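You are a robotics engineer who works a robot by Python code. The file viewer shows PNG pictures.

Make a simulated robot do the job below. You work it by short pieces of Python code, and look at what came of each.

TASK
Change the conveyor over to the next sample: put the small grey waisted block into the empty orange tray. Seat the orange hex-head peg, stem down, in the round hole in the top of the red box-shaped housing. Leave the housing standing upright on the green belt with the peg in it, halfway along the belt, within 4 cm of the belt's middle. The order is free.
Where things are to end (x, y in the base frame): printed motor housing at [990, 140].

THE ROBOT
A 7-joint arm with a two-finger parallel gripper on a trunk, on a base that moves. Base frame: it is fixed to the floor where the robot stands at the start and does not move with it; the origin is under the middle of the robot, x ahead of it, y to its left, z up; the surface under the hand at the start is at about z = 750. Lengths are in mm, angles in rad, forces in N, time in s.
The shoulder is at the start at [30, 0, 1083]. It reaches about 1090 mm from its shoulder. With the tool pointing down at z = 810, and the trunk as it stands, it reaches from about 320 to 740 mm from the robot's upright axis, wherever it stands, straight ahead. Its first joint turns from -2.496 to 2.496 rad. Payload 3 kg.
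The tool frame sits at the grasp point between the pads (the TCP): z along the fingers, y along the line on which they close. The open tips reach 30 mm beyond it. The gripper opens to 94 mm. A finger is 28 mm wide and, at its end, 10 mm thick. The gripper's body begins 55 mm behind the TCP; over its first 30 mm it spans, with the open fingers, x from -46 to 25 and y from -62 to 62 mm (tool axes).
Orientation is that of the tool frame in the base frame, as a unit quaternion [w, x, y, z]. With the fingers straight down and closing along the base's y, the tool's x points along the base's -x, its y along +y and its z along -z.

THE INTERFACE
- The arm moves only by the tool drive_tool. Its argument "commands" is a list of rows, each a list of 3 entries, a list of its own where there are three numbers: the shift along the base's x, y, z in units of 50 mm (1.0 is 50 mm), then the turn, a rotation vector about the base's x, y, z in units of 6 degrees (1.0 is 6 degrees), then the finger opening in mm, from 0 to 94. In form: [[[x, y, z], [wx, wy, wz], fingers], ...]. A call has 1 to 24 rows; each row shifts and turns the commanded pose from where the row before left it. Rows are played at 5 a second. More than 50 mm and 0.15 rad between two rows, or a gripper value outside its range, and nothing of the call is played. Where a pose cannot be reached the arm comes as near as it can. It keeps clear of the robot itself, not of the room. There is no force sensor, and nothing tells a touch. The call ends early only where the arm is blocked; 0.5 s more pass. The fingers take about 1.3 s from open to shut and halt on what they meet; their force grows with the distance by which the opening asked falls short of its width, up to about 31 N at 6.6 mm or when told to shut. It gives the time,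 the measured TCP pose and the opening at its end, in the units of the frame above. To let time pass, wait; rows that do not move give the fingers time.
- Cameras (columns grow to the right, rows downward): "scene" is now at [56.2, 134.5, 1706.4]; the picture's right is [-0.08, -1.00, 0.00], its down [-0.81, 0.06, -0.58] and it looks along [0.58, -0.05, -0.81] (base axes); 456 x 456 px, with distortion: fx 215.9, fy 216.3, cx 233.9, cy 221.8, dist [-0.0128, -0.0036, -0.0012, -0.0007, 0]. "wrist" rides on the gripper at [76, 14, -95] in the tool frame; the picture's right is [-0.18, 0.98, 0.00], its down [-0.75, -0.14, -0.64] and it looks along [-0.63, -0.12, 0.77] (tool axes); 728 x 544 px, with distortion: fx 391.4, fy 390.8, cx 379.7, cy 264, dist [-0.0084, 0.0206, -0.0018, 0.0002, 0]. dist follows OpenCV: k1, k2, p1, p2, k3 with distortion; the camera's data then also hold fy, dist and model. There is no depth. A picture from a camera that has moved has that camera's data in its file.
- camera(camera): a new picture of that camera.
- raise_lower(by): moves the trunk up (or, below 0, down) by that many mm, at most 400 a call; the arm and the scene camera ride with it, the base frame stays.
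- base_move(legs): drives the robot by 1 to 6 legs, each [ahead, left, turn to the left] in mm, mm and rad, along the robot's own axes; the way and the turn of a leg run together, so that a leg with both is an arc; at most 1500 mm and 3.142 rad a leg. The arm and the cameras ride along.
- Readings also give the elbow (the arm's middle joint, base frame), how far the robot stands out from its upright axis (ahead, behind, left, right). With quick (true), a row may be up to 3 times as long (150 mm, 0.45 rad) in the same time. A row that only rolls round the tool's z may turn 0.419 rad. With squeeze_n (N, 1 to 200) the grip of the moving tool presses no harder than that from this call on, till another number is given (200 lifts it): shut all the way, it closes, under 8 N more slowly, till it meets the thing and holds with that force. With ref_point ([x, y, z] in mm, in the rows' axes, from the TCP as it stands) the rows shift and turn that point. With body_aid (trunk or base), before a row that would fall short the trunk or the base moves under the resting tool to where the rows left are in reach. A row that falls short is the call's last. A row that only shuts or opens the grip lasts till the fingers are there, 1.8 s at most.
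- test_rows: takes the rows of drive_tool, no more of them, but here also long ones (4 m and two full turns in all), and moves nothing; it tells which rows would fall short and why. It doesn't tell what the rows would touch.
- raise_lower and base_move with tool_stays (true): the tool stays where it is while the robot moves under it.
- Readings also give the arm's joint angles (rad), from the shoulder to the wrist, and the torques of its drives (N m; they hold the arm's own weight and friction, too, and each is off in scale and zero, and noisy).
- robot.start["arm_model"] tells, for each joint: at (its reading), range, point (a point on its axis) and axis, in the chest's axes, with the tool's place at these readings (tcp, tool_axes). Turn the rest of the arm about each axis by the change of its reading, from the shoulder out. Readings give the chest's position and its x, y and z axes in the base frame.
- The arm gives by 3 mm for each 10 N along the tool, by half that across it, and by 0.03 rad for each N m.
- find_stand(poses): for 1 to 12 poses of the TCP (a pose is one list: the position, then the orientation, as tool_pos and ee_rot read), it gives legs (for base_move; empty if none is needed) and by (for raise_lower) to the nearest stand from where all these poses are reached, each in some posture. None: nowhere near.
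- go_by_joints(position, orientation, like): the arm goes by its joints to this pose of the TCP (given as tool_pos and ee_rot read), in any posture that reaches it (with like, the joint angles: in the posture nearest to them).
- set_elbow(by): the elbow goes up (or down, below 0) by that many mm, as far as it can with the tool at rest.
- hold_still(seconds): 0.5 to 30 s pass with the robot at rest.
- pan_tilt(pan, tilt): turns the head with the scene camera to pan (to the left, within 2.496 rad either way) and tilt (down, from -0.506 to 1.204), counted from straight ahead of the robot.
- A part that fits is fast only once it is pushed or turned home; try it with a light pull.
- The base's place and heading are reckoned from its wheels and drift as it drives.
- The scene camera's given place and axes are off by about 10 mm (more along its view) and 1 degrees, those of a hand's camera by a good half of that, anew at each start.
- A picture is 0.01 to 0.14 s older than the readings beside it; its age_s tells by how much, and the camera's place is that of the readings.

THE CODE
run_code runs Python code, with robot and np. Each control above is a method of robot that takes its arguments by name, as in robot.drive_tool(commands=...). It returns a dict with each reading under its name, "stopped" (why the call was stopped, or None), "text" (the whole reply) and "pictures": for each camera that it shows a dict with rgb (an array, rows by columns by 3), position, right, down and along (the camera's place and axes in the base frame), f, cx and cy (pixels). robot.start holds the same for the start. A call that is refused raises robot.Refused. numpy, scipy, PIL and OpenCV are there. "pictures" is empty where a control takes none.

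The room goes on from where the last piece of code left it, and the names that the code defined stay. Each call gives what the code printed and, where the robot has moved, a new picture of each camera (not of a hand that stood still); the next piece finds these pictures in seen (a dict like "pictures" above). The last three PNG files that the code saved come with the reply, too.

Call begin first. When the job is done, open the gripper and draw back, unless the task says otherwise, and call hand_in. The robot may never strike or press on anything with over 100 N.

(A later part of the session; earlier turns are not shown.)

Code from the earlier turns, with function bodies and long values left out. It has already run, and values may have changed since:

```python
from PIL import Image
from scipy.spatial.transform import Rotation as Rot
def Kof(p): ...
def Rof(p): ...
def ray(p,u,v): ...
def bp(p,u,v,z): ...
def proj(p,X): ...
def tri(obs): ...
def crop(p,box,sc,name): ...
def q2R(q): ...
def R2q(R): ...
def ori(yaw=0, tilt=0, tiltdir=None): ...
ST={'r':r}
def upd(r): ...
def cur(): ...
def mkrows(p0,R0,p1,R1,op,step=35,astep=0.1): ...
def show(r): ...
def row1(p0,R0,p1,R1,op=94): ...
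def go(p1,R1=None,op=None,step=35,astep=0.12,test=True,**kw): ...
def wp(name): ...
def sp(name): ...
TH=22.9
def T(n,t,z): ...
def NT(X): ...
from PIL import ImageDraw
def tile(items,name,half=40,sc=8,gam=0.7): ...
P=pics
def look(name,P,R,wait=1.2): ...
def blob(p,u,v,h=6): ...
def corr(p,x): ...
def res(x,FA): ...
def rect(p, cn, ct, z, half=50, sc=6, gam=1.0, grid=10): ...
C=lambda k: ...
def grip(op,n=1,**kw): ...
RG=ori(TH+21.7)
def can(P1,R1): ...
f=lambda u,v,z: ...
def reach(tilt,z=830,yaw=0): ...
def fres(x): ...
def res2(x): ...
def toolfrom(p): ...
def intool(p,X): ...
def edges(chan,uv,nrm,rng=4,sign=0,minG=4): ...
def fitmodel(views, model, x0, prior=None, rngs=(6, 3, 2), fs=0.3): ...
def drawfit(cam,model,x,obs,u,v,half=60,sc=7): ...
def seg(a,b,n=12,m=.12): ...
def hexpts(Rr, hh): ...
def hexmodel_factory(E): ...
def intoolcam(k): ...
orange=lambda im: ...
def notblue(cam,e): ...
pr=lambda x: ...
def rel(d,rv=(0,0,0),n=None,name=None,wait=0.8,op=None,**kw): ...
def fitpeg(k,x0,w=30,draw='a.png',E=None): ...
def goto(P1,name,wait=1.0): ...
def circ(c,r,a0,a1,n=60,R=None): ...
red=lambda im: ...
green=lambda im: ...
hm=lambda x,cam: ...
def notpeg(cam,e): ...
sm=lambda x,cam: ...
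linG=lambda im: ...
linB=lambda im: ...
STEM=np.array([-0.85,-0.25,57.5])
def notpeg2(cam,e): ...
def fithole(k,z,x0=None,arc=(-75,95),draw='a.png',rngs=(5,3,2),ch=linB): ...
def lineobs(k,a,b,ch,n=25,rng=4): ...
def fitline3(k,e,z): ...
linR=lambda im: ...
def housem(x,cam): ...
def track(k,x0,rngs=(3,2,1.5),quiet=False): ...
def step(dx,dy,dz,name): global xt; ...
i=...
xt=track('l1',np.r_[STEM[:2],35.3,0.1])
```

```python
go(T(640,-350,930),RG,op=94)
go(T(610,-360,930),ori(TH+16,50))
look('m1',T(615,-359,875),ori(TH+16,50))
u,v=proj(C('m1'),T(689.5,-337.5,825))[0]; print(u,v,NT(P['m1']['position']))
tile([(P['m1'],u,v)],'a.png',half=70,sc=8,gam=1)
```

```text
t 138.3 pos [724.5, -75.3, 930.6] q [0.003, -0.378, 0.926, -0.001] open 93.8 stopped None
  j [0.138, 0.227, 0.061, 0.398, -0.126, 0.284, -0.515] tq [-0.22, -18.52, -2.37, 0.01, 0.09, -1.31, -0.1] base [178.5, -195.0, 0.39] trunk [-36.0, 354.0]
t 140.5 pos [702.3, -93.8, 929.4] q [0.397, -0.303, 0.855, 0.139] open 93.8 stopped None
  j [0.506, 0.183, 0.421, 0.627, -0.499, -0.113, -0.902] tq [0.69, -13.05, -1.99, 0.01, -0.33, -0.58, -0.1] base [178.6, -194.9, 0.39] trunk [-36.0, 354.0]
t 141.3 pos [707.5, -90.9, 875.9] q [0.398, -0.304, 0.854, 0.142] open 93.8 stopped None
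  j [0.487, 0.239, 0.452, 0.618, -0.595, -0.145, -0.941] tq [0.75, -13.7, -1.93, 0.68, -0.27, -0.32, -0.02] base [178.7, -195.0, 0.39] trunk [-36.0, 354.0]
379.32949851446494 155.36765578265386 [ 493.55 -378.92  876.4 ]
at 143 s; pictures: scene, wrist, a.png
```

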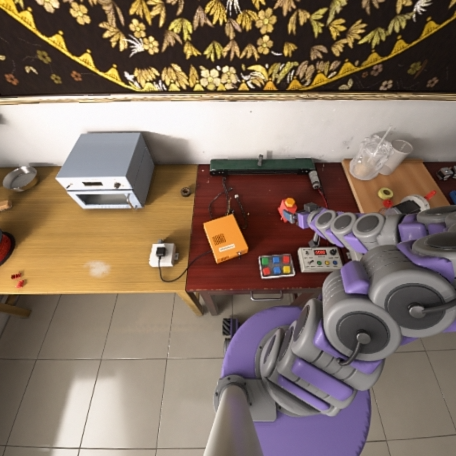

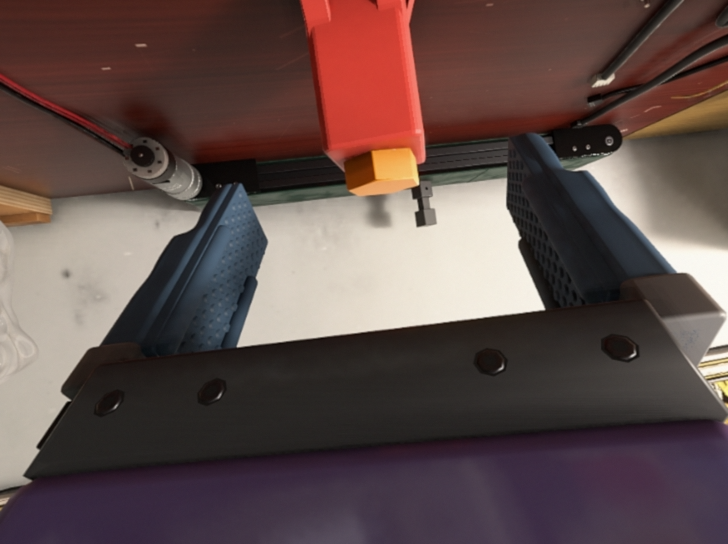

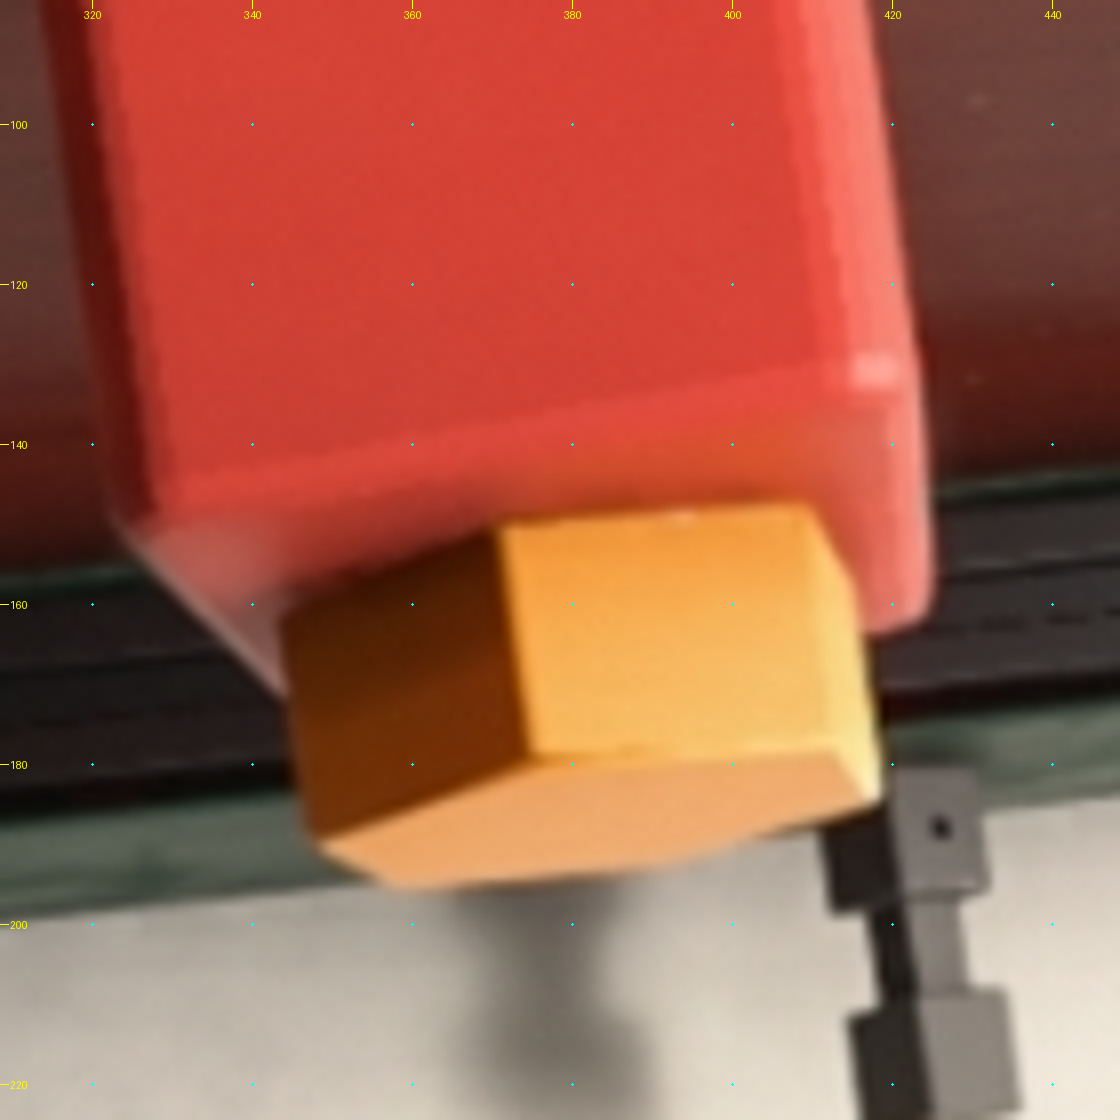

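```python
print(ST['r']['elbow'])
tile([(P[k],)+tuple(proj(C(k),T(689.5,-337.5,823))[0]) for k in('h2','h3','h4','h5')],'b.png',half=30,sc=8,gam=0.45)
RS=ori(TH+16,50)
go(T(660,-346,875),RS,step=15)
look('m2',T(672,-342.5,840),RS)
u,v=proj(C('m2'),T(675,-342,825))[0]; print(u,v,NT(P['m2']['position']))
tile([(P['m2'],u,v)],'a.png',half=110,sc=5,gam=0.8)
```

```text
[506.1, -338.9, 1202.9]
t 143.9 pos [742.7, -62.6, 873.9] q [0.398, -0.303, 0.854, 0.141] open 93.8 stopped None
  j [0.309, 0.244, 0.487, 0.574, -0.557, -0.126, -0.89] tq [0.58, -14.21, -2.89, 0.4, -0.24, -0.57, -0.05] base [178.7, -194.9, 0.39] trunk [-36.0, 354.0]
t 144.7 pos [751.0, -52.6, 840.5] q [0.397, -0.3, 0.855, 0.142] open 93.8 stopped None
  j [0.23, 0.274, 0.539, 0.553, -0.621, -0.129, -0.888] tq [1.12, -15.38, -2.28, -0.86, -0.3, -0.13, -0.08] base [178.6, -194.9, 0.39] trunk [-36.0, 354.0]
361.6667061888574 204.55985167644175 [ 549.32 -359.71  841.9 ]
at 146 s; pictures: scene, wrist, b.png, a.png
```

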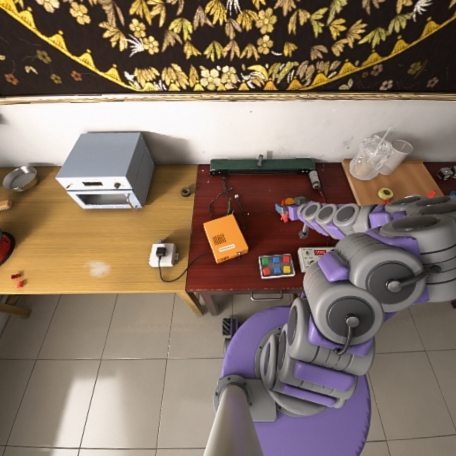

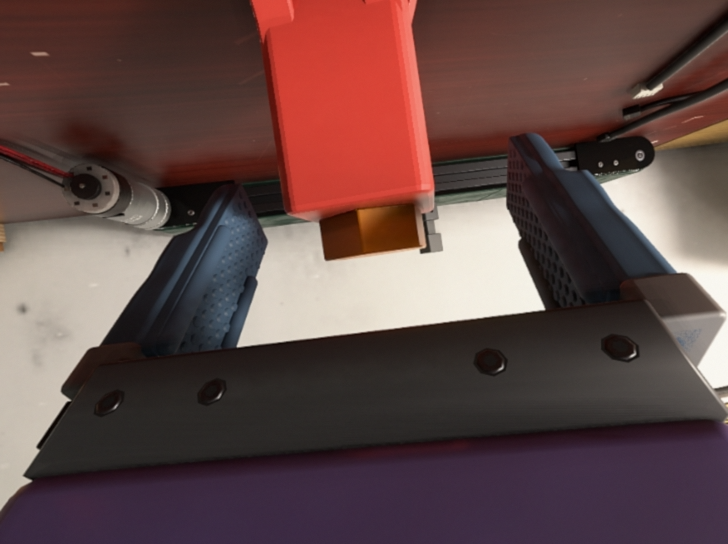

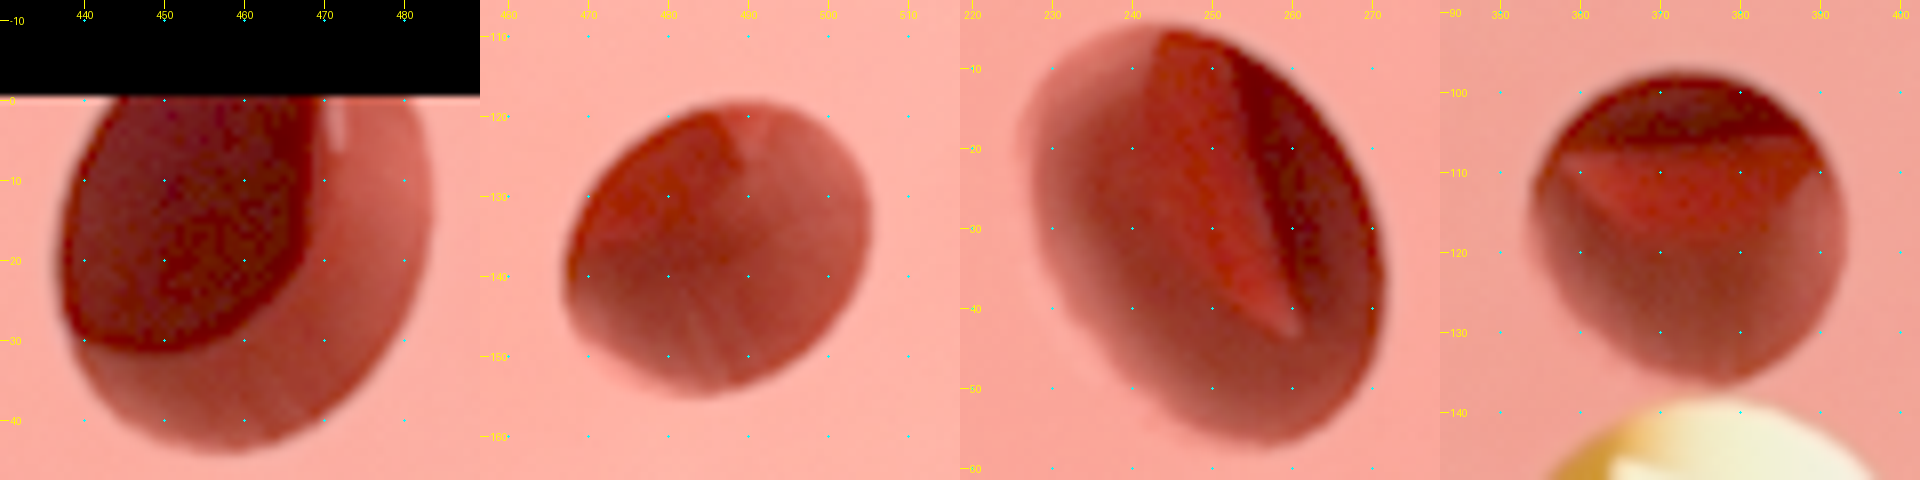

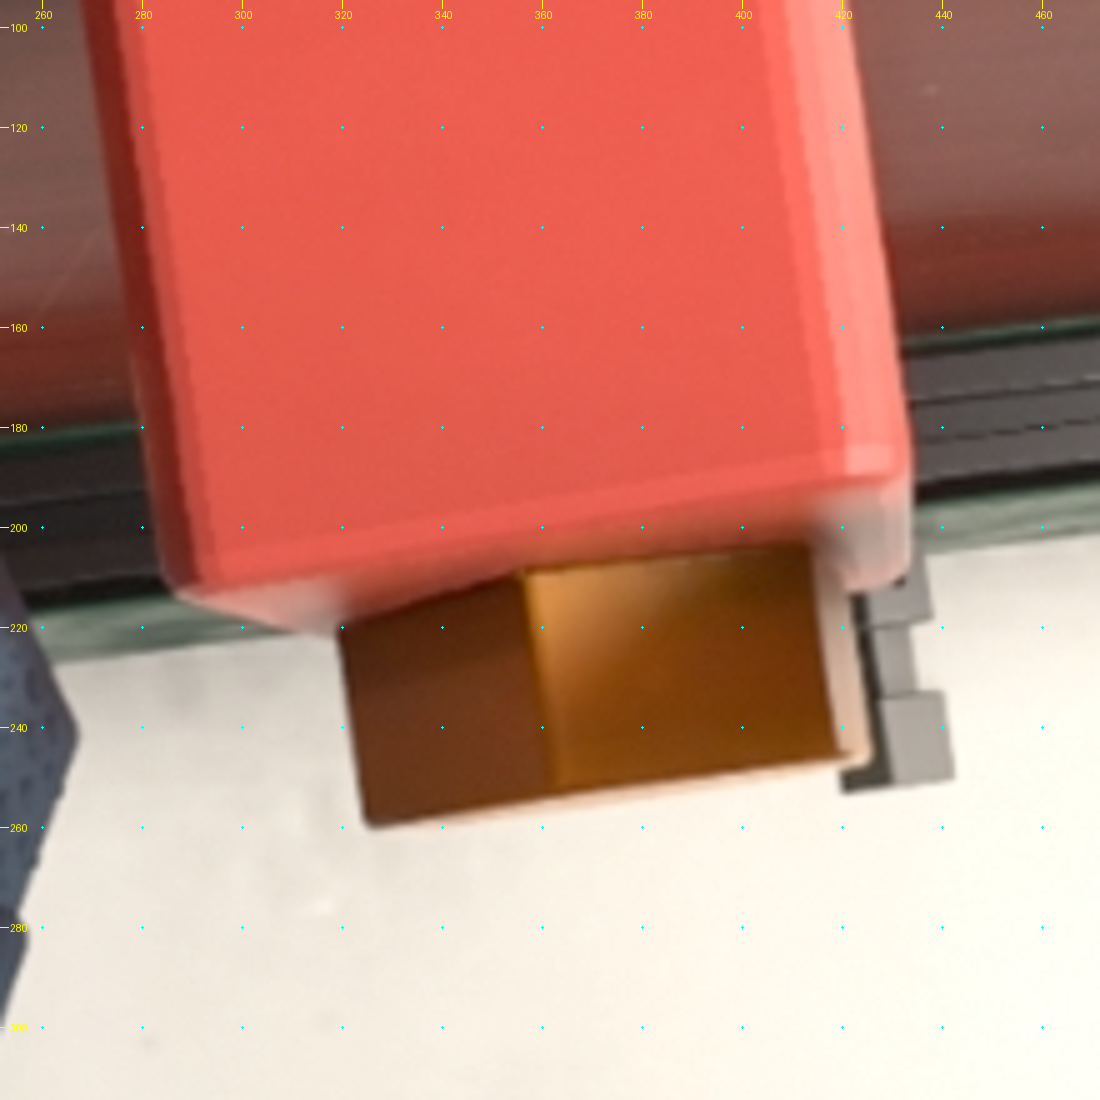

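```python
c=C('m2'); o=c['position']; ax=T(np.cos(np.radians(16.5)),np.sin(np.radians(16.5)),0); Hc=T(689.5,-337.5,0)
def atdist(u,v,s_):
    o,d=ray(c,u,v); k=((Hc@ax+s_)-o@ax)/(d@ax); return NT(o+k*d)
print('housing top edge',atdist(357,201,-27.7),'head bottom',atdist(357,208.5,-19.5),'head top',atdist(362,253,-19.5),'far edge',atdist(425,210.5,27.7))
go(T(640,-352,890),RS,step=20)
go(T(640,-330,950),ori(TH+10,30))
go(T(720,-260,960),ori(TH,20))
print(ST['r']['elbow'])
for yaw,tilt in((-23,35),(-23,40),(-23,45),(-15,40),(0,35)):
    print(yaw,tilt,can(T(964,-235,825),ori(TH+yaw,tilt))[:120])
```

```text
housing top edge [ 662.8  -344.9   825.72] head bottom [ 671.14 -344.16  826.63] head top [ 671.28 -344.66  840.46] far edge [ 710.45 -310.7   825.18]
t 147.4 pos [727.2, -71.5, 890.5] q [0.401, -0.303, 0.853, 0.141] open 93.8 stopped None
  j [0.387, 0.227, 0.457, 0.597, -0.548, -0.133, -0.888] tq [0.01, -13.41, -2.35, 0.25, -0.24, -0.51, -0.07] base [178.6, -194.9, 0.39] trunk [-36.0, 354.0]
t 149.3 pos [720.0, -57.3, 948.2] q [0.248, -0.271, 0.927, 0.073] open 93.8 stopped None
  j [0.206, 0.15, 0.159, 0.543, -0.031, 0.017, -0.555] tq [0.68, -14.84, -2.3, -2.35, 0.08, -0.53, -0.08] base [178.7, -195.0, 0.39] trunk [-36.0, 354.0]
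t 150.7 pos [760.5, 41.2, 959.0] q [0.169, -0.197, 0.965, 0.034] open 93.8 stopped None
  j [0.08, 0.209, -0.073, 0.417, 0.234, 0.168, -0.166] tq [0.77, -17.61, -0.2, -3.1, 0.11, -0.26, -0.14] base [178.7, -195.0, 0.39] trunk [-36.0, 354.0]
[531.2, -36.6, 1344.2]
-23 35 every row is in reach
-23 40 every row is in reach
-23 45 every row is in reach
-15 40 every row is in reach
0 35 every row is in reach
at 151 s; pictures: scene, wrist
```

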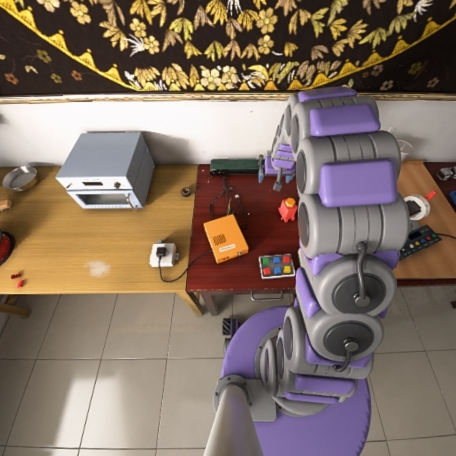

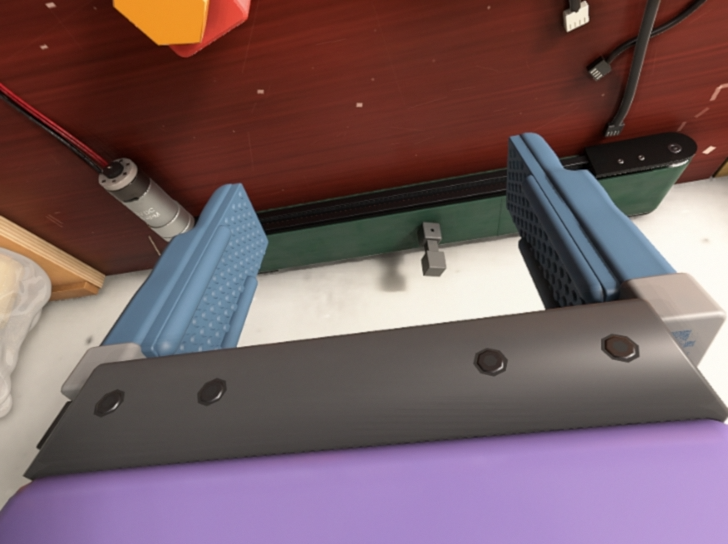

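```python
look('n1',T(800,-180,920),ori(TH-15,25))
look('n2',T(800,-290,920),ori(TH+5,25))
for k in('n1','n2'):
    print(k,proj(C(k),[T(956.1,-230.3,795),T(965,-234.5,839)]))
Image.fromarray(np.vstack([rect(C(k),960,-250,785,300,3,0.6,20)[600:1200] for k in('n1','n2')])).save('a.png')
Image.fromarray(np.vstack([rect(C(k),960,-250,745,400,2,0.6,20)[600:1000] for k in('b1','b2','b3')])).save('b.png')
tile([(P[k],)+tuple(proj(C(k),T(965,-234.5,812))[0]) for k in('n1','n2')],'c.png',half=50,sc=8)
```

```text
t 152.0 pos [806.2, 144.2, 922.4] q [0.216, -0.067, 0.974, 0.016] open 93.8 stopped None
  j [0.229, 0.288, -0.349, 0.297, 0.284, 0.206, 0.476] tq [0.09, -16.85, 2.62, -5.59, -0.05, -0.08, -0.05] base [178.8, -194.9, 0.392] trunk [-36.0, 354.0]
t 154.9 pos [848.7, 42.8, 921.9] q [0.211, -0.237, 0.947, 0.052] open 93.8 stopped None
  j [0.136, 0.288, -0.047, 0.344, 0.262, 0.159, -0.353] tq [0.35, -18.46, -0.71, -3.83, 0.32, -0.51, -0.04] base [178.6, -194.8, 0.39] trunk [-36.0, 354.0]
n1 [[386.88 199.31]
 [391.62 252.29]]
n2 [[452.97 187.82]
 [455.39 241.95]]
at 156 s; pictures: scene, wrist, a.png, b.png, c.png
```

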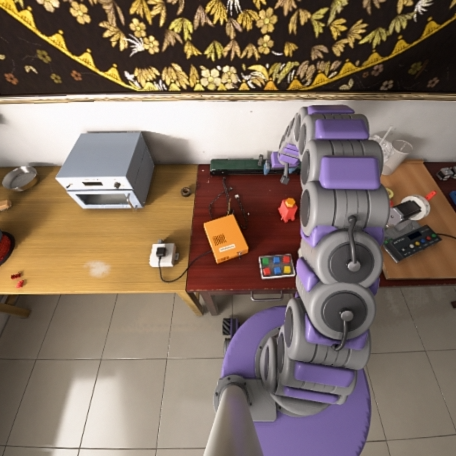

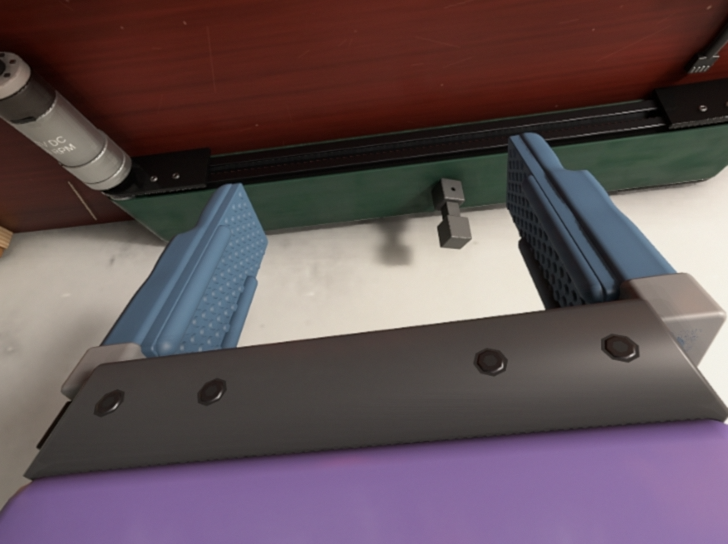

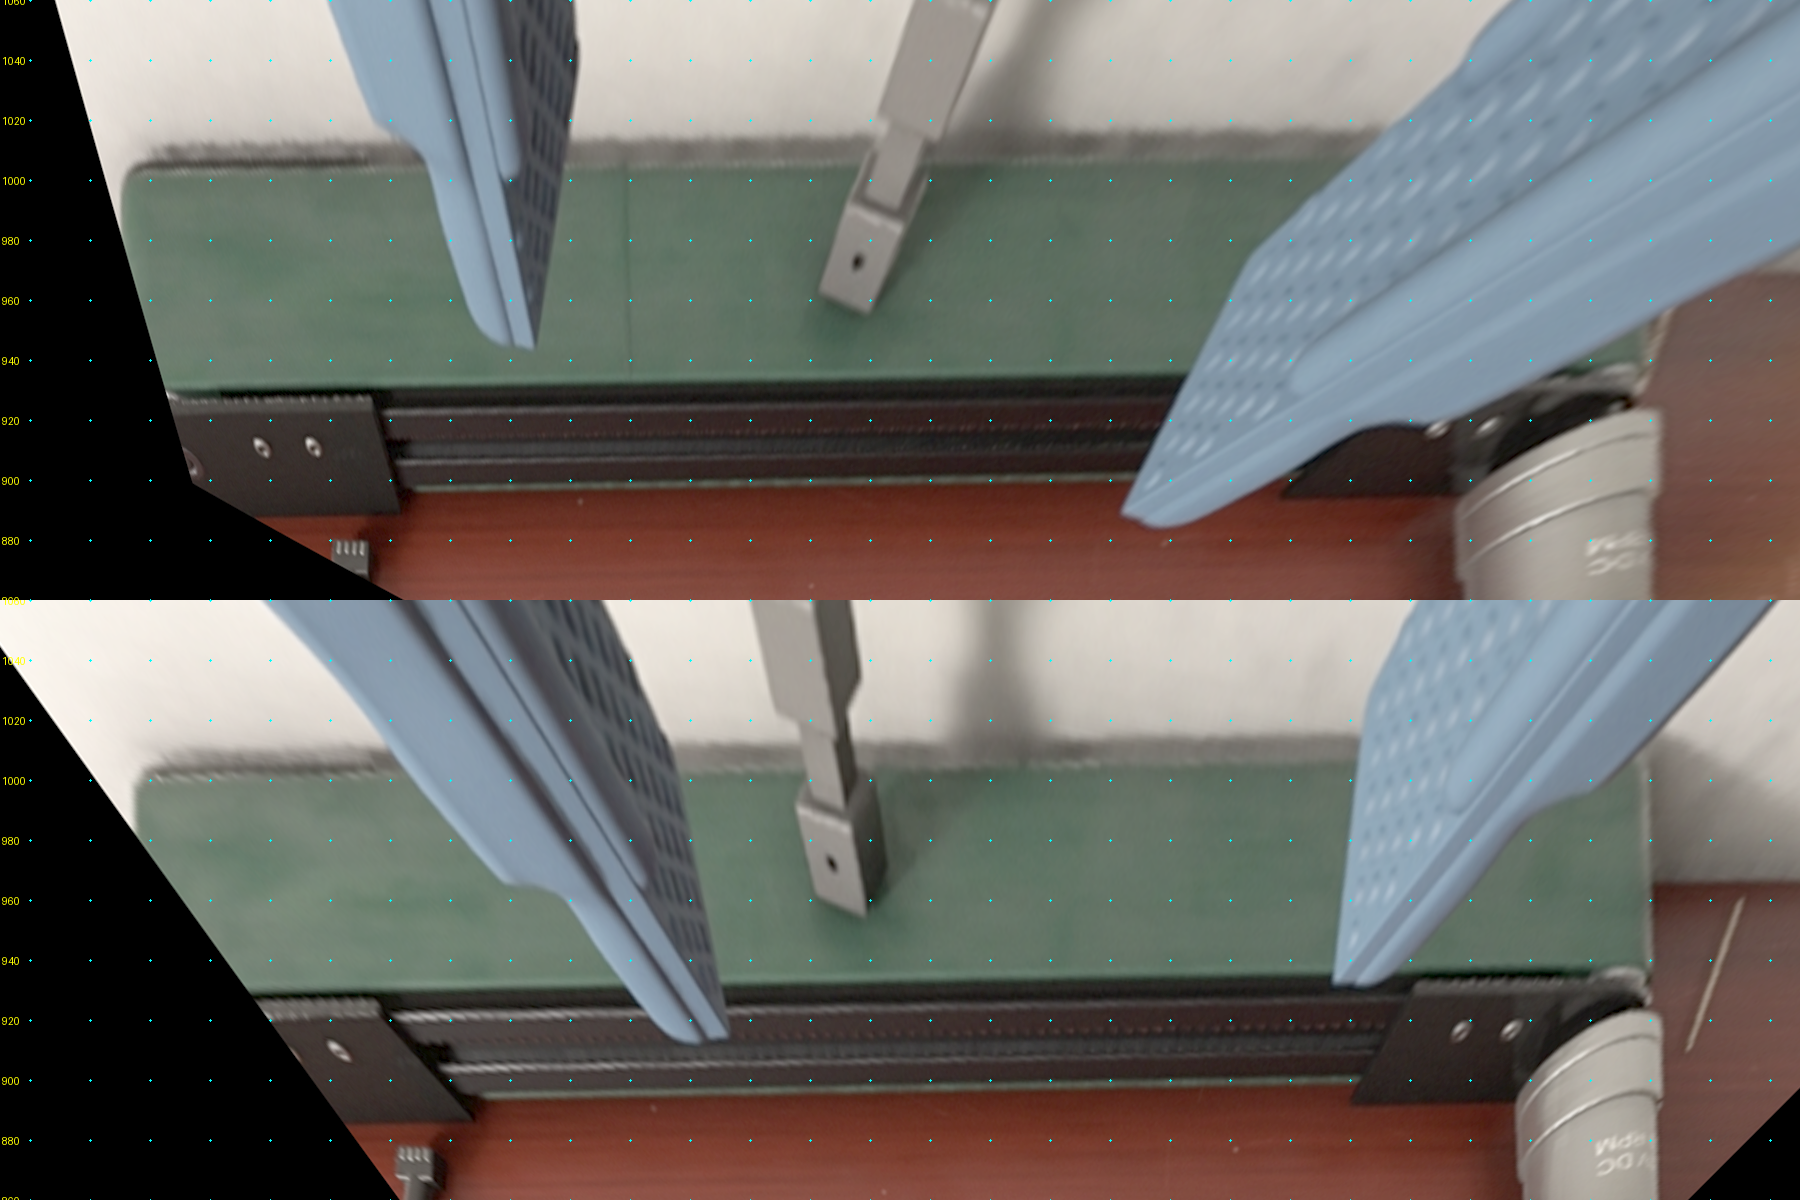

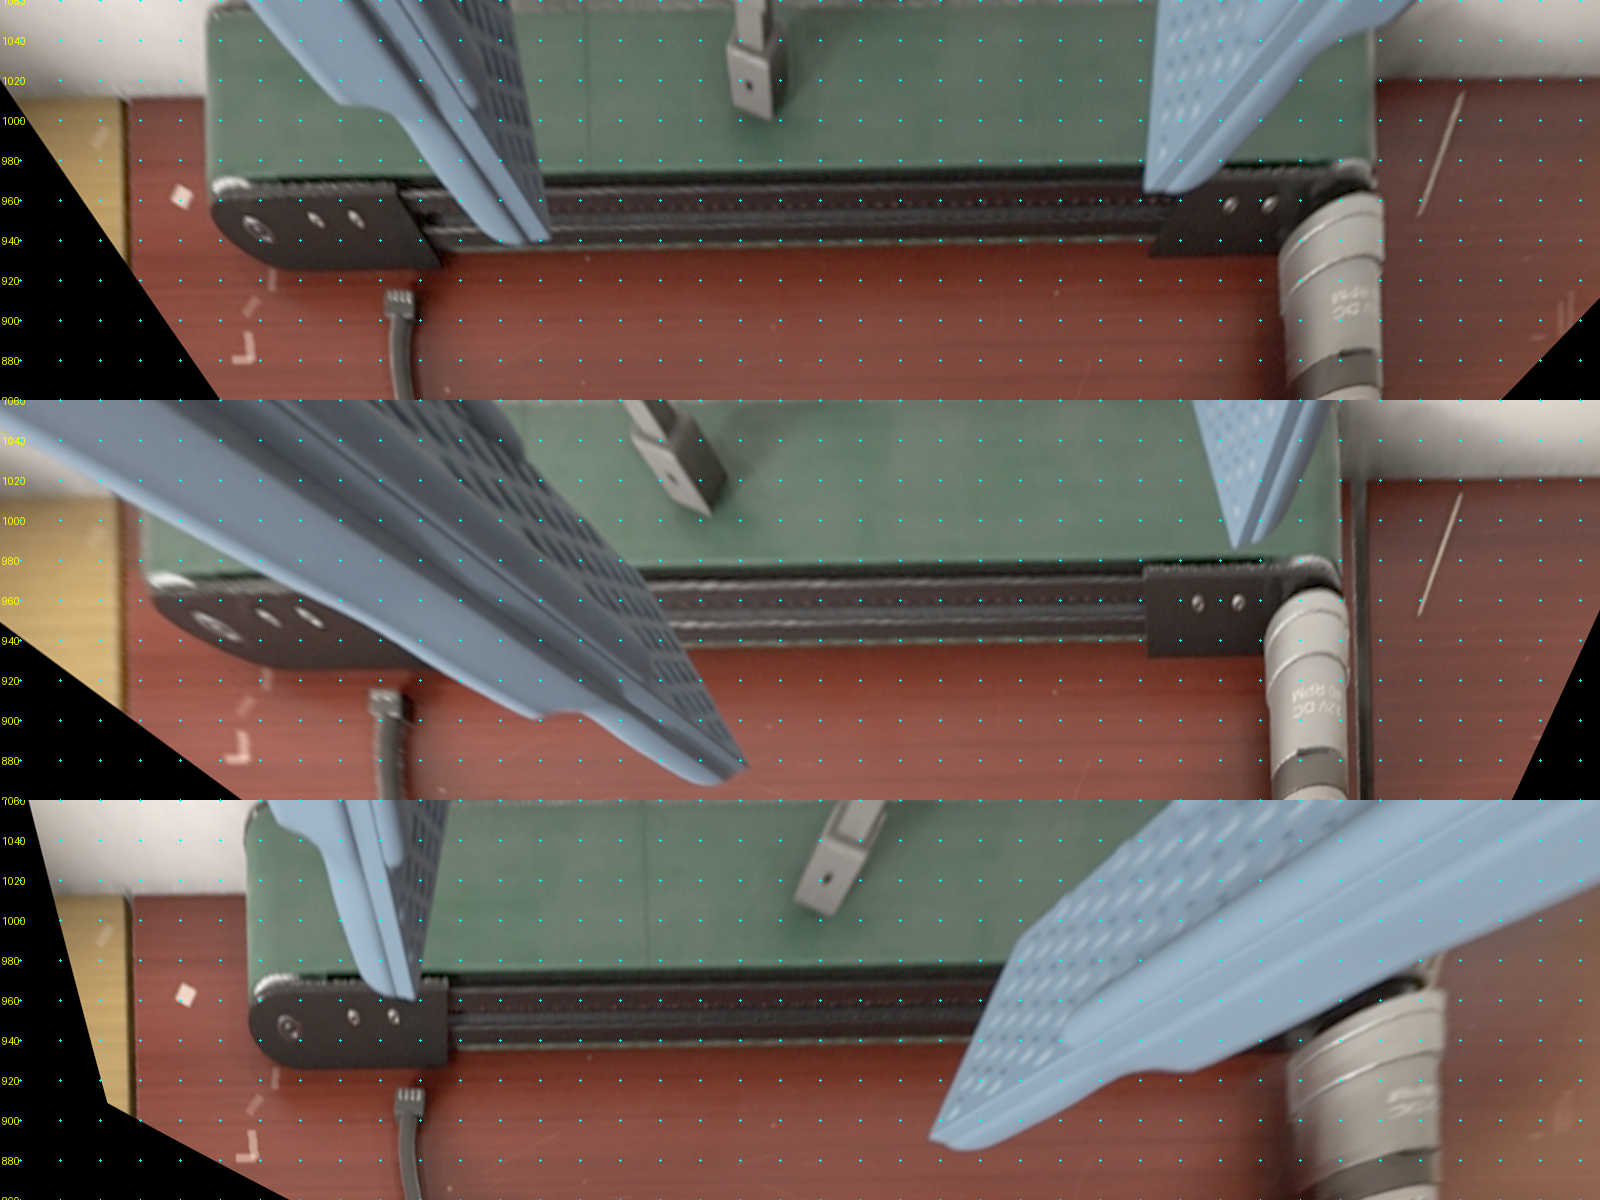

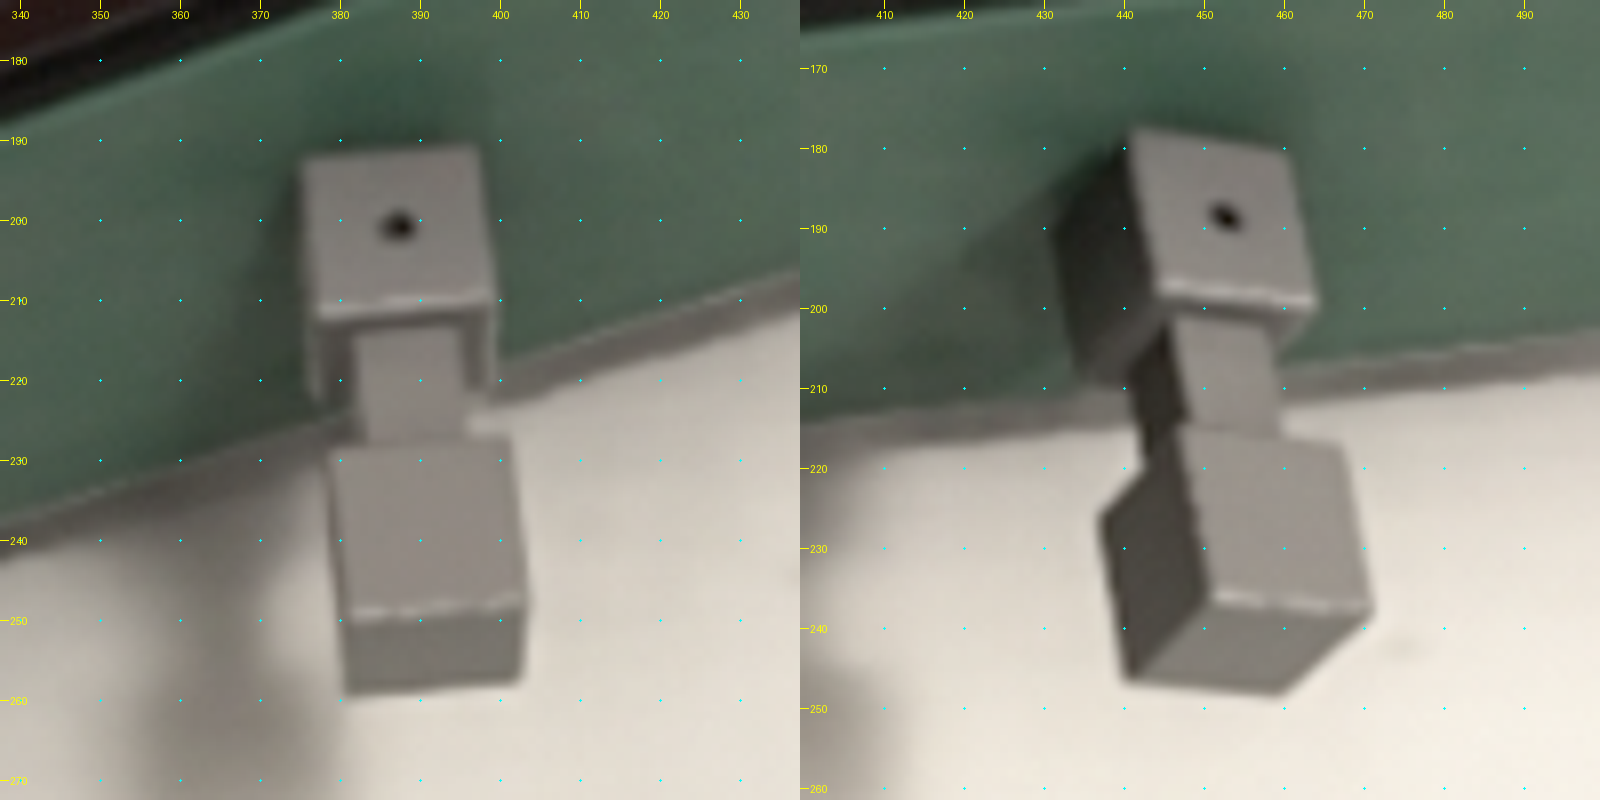

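```python
FB={'dot':[('n1',387.3,200.8),('n2',452.7,188.7)],'botR':[('n1',375,192.2),('n2',440.8,177.3)],'botL':[('n1',397,190.7),('n2',460.5,180.5)],
'tFR':[('n1',380.3,249.5),('n2',450.7,236)],'tFL':[('n1',403.7,247.5),('n2',471.3,238)],'tBR':[('n1',380.7,259.7),('n2',439.7,246.7)],'tBL':[('n1',402.7,257.7),('n2',459.7,248.5)]}
B={k:NT(tri([(C(a),u,v) for a,u,v in l])[0]) for k,l in FB.items()}; print(B)
top=np.mean([B[k] for k in('tFR','tFL','tBR','tBL')],0); dl=B['tFL']-B['tFR']+B['tBL']-B['tBR']; byaw=np.degrees(np.arctan2(dl[1],dl[0]))-90; print(top,byaw)
RB=ori(TH+byaw,40); ST['Rref']=RB
BC=T(top[0],top[1],top[2]-9); zb=RB.apply([0,0,1])
GB=BC-15*zb; print(NT(GB),can(GB,RB))
go(GB-110*zb+[0,0,10],RB,op=45)
look('n3',GB-60*zb,RB)
print(intool(P['n3'],BC),ST['r']['elbow'])
```

```text
{'dot': array([ 957.11, -230.49,  795.47]), 'botR': array([ 952.99, -239.  ,  786.21]), 'botL': array([ 960.71, -222.26,  786.07]), 'tFR': array([ 953.31, -239.32,  839.79]), 'tFL': array([ 961.21, -222.75,  839.36]), 'tBR': array([ 969.76, -246.46,  839.88]), 'tBL': array([ 977.13, -229.88,  839.72])}
[ 965.35 -234.6   839.69] -24.7421767416824
[ 956.6  -230.57  842.18] every row is in reach
t 157.7 pos [904.0, 162.9, 933.7] q [0.342, 0.014, 0.94, -0.007] open 51.8 stopped None
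  j [0.424, 0.386, -0.445, 0.15, -0.309, 0.272, 1.087] tq [1.03, -17.57, 2.54, -5.04, -0.71, -0.39, -0.08] base [178.7, -194.9, 0.39] trunk [-36.0, 354.0]
t 158.9 pos [933.6, 162.1, 889.2] q [0.343, 0.019, 0.939, -0.005] open 45.0 stopped None
  j [0.41, 0.454, -0.407, 0.108, -0.482, 0.284, 1.105] tq [0.5, -18.97, 0.53, -4.95, -0.76, -0.28, -0.02] base [178.6, -194.9, 0.39] trunk [-36.0, 354.0]
[ 1.68 -0.72 76.3 ] [611.4, 37.7, 1153.8]
at 160 s; pictures: scene, wrist
```

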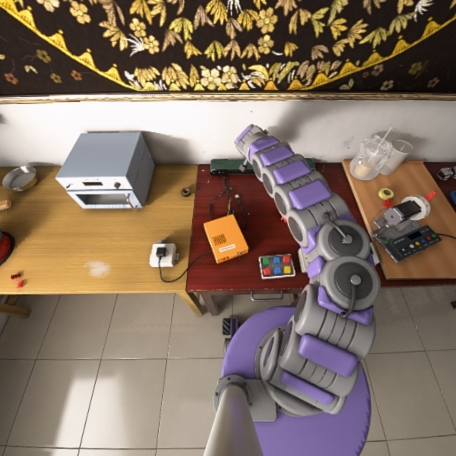

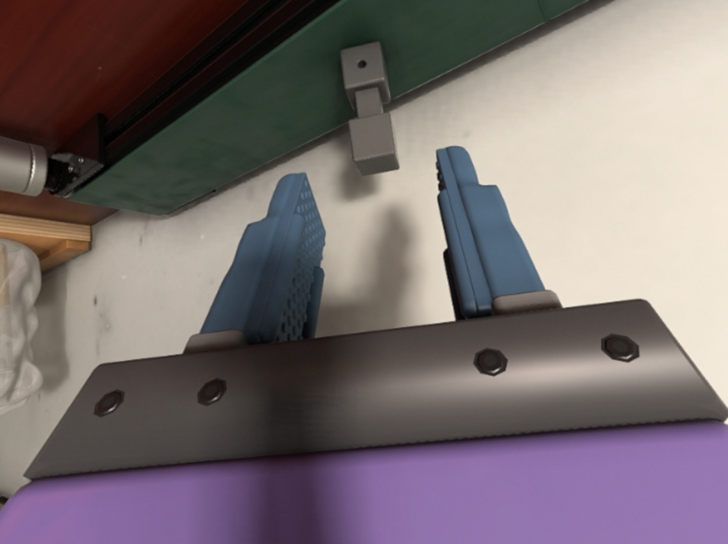

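```python
def blockov(k,ctr,yaw,name=None):
    c=C(k); R=Rot.from_euler('z',TH+yaw,degrees=True)
    V=np.array([[x,y,z] for z in(9,-9,-45) for x,y in((-9,-9),(-9,9),(9,9),(9,-9))],float); uv=proj(c,R.apply(V)+ctr)
    u,v=proj(c,ctr-[0,0,15])[0].astype(int); half=110; sc=4
    im=Image.fromarray((255*(c['rgb']/255.)**.7).astype(np.uint8)).crop((u-half,v-half,u+half,v+half)).resize((2*half*sc,)*2,Image.BICUBIC); d=ImageDraw.Draw(im)
    for a in uv:
        X,Y=(a-[u-half,v-half]+.5)*sc; d.ellipse([X-3,Y-3,X+3,Y+3],fill='red')
    return np.array(im)
rel(40*zb+RB.apply([1,-0.5,0]),name='n4')
print(intool(P['n4'],BC))
Image.fromarray(np.hstack([blockov('n3',BC,byaw),blockov('n4',BC,byaw)])).save('a.png')
```

```text
n4 cam-tool [ 942.67 -223.71  856.68] read [ 944.05 -223.46  857.3 ] rot [ 0.27 -0.03 -0.36] open 45.0 tq [0.44, -19.24, -0.82, -4.89, -0.69, -0.5, -0.08]
[-2.55 -0.36 36.09]
at 162 s; pictures: scene, wrist, a.png
```

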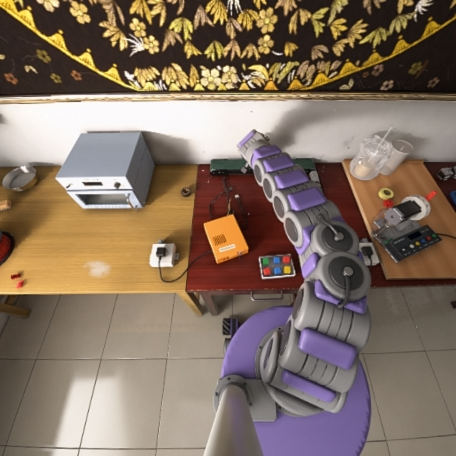

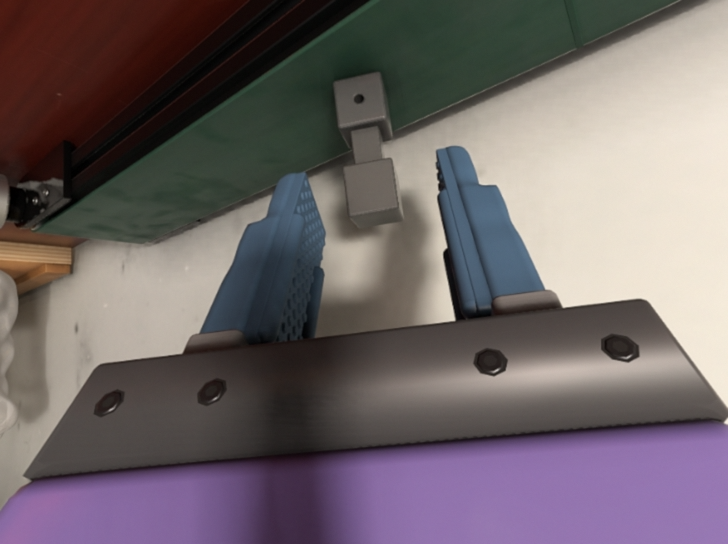

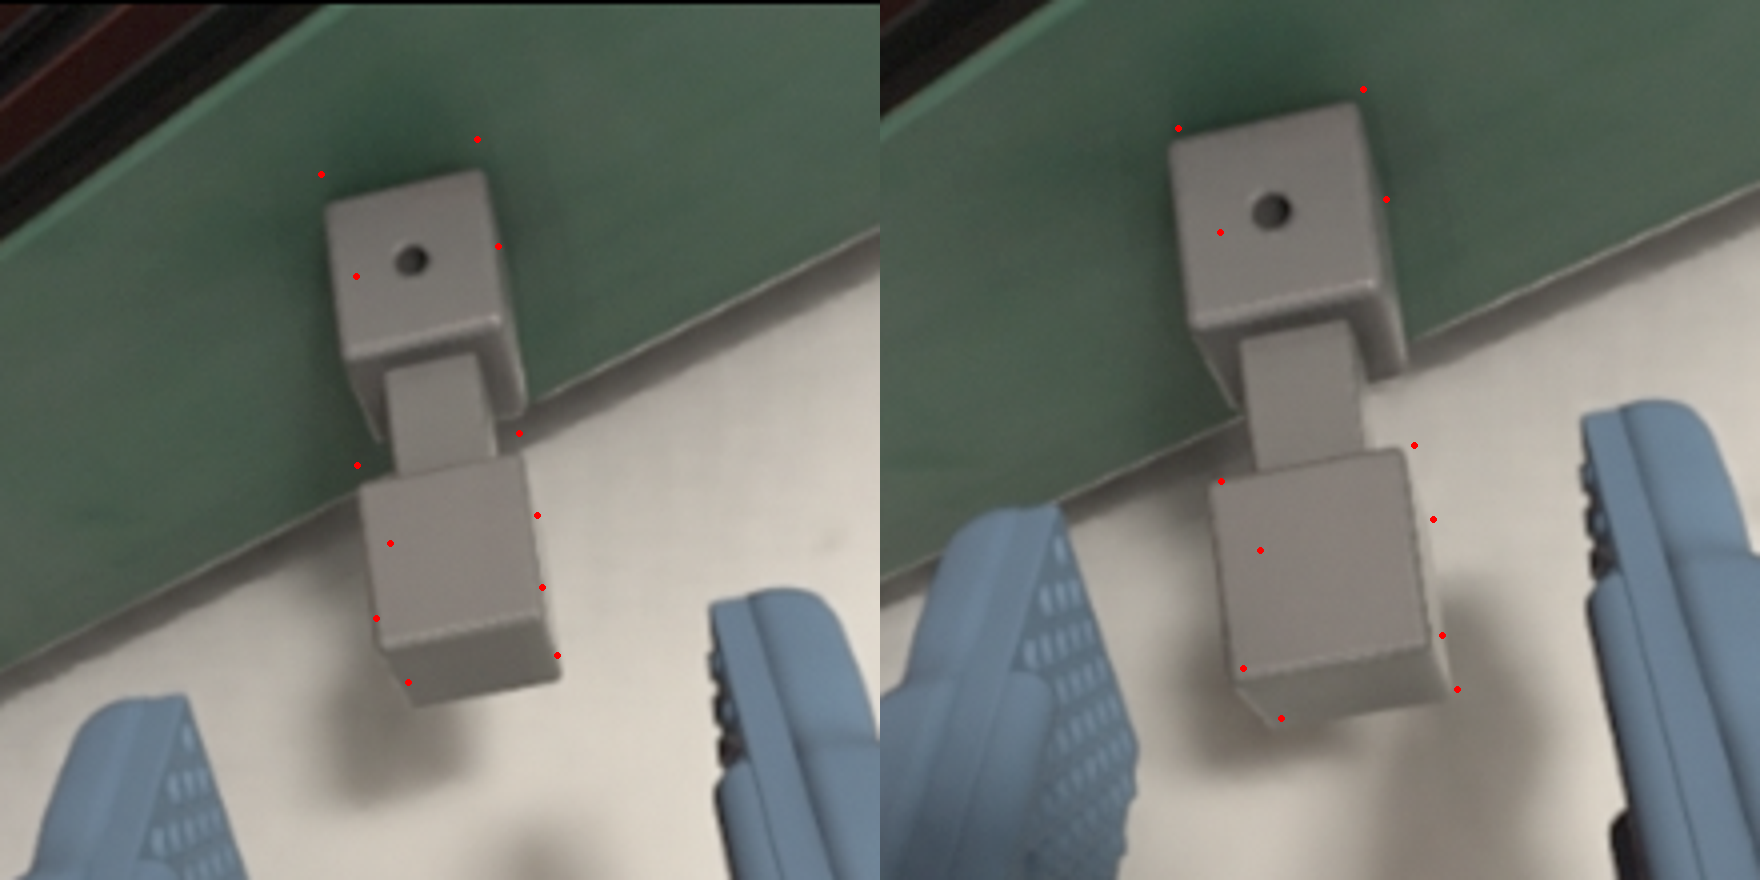

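```python
rel(RB.apply([-2.5,-1.1,21]),n=3,name='n5')
grip(26,2); wp('n6')
Image.fromarray(np.hstack([blockov('n5',BC,byaw),blockov('n6',BC,byaw)])).save('a.png')
```

```text
n5 cam-tool [ 956.22 -228.97  842.62] read [ 956.57 -230.06  844.1 ] rot [ 0.29 -0.05 -0.31] open 45.0 tq [0.41, -19.95, -1.83, -5.02, -0.73, -0.5, -0.04]
t 166.0 pos [971.2, 160.1, 843.9] q [0.342, 0.015, 0.94, -0.003] open 26.2 stopped None
  j [0.328, 0.541, -0.318, 0.031, -0.6, 0.309, 0.979] tq [0.94, -20.45, -2.27, -5.0, -0.76, -0.45, -0.04] base [178.6, -194.9, 0.39] trunk [-36.0, 354.0]
at 166 s; pictures: scene, wrist, a.png
```

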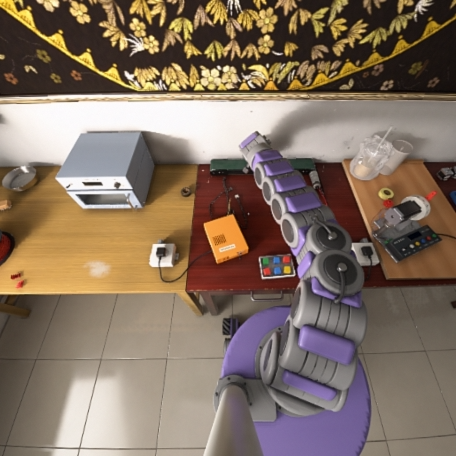

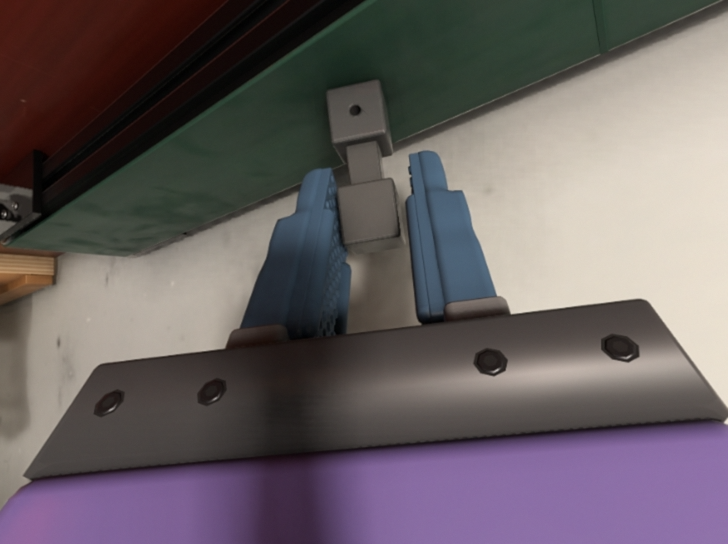

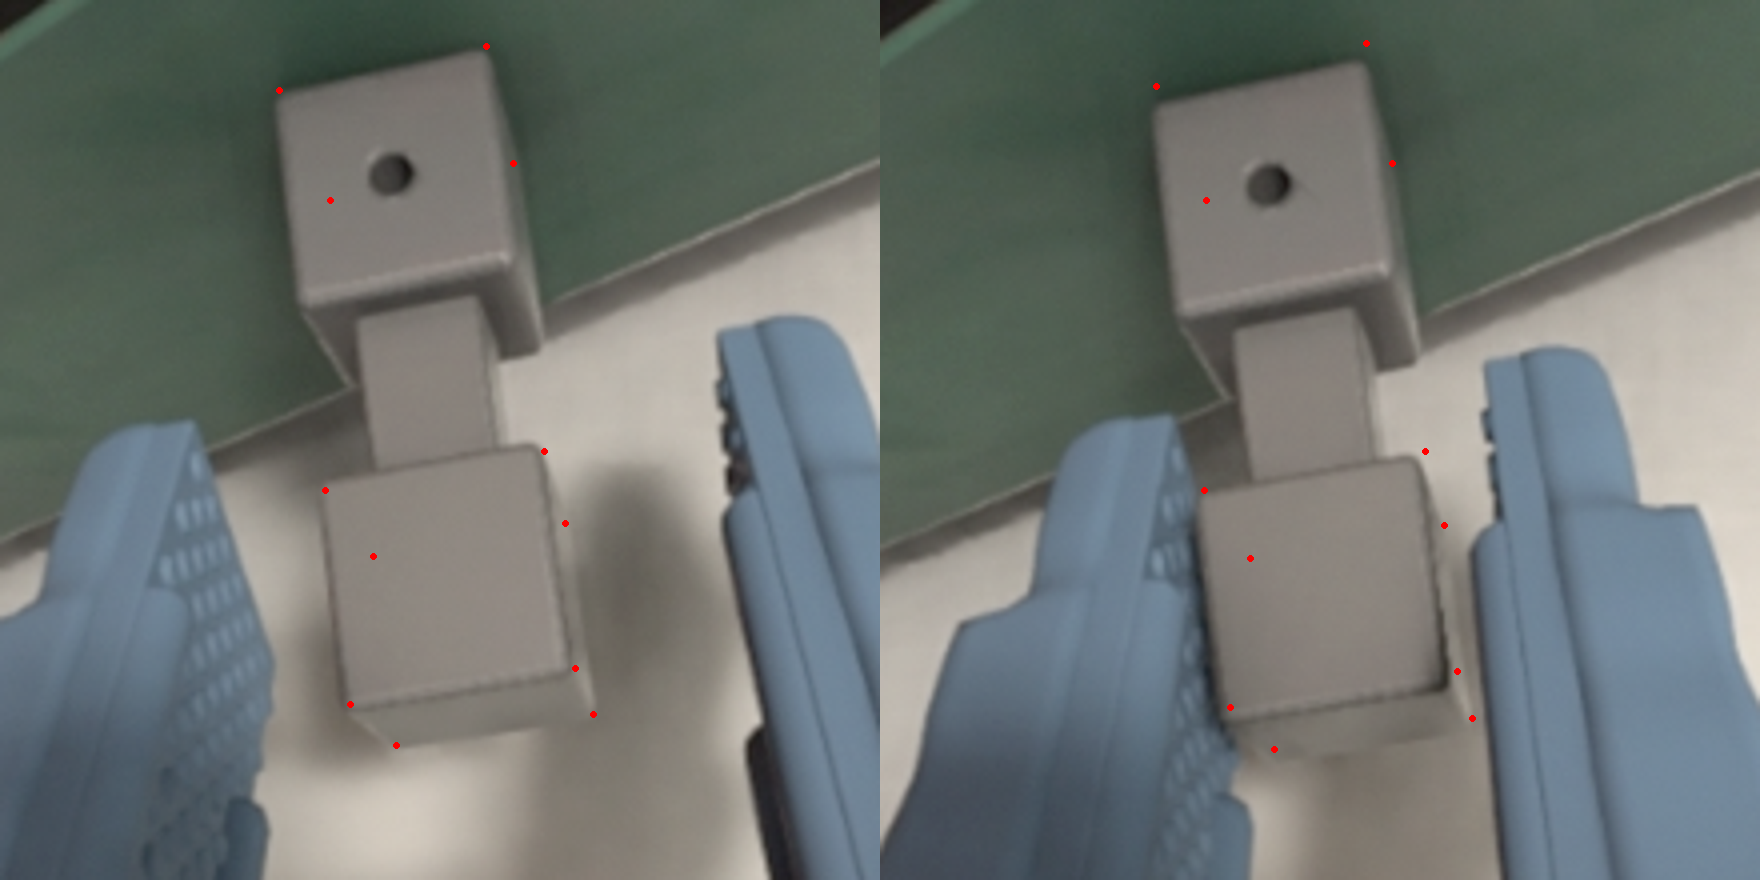

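```python
grip(0,3,squeeze_n=18)
rel([0,0,0],name='n7'); ZG=toolfrom(P['n7'])[0][2]
rel(T(-4,0,15),n=2,wait=0); rel(T(-30,0,40),n=3,name='n8')
Image.fromarray(P['n7']['rgb']).save('a.png')
```

```text
t 167.1 pos [970.3, 160.0, 844.1] q [0.342, 0.014, 0.94, -0.003] open 18.5 stopped None
  j [0.328, 0.541, -0.318, 0.033, -0.6, 0.309, 0.977] tq [1.7, -16.11, -0.96, -1.71, -0.6, 0.63, -0.11] base [178.6, -194.9, 0.39] trunk [-36.0, 354.0]
n7 cam-tool [ 956.4  -229.4   843.92] read [ 956.01 -230.36  844.1 ] rot [ 0.16 -0.03  0.14] open 18.5 tq [0.98, -14.56, -0.55, -0.05, -0.55, 0.98, -0.08]
n8 cam-tool [ 922.24 -230.17  895.15] read [ 921.83 -231.34  897.1 ] rot [0.08 0.12 0.16] open 18.5 tq [0.46, -18.74, 1.22, -5.14, -0.65, -0.47, -0.06]
at 171 s; pictures: scene, wrist, a.png
```

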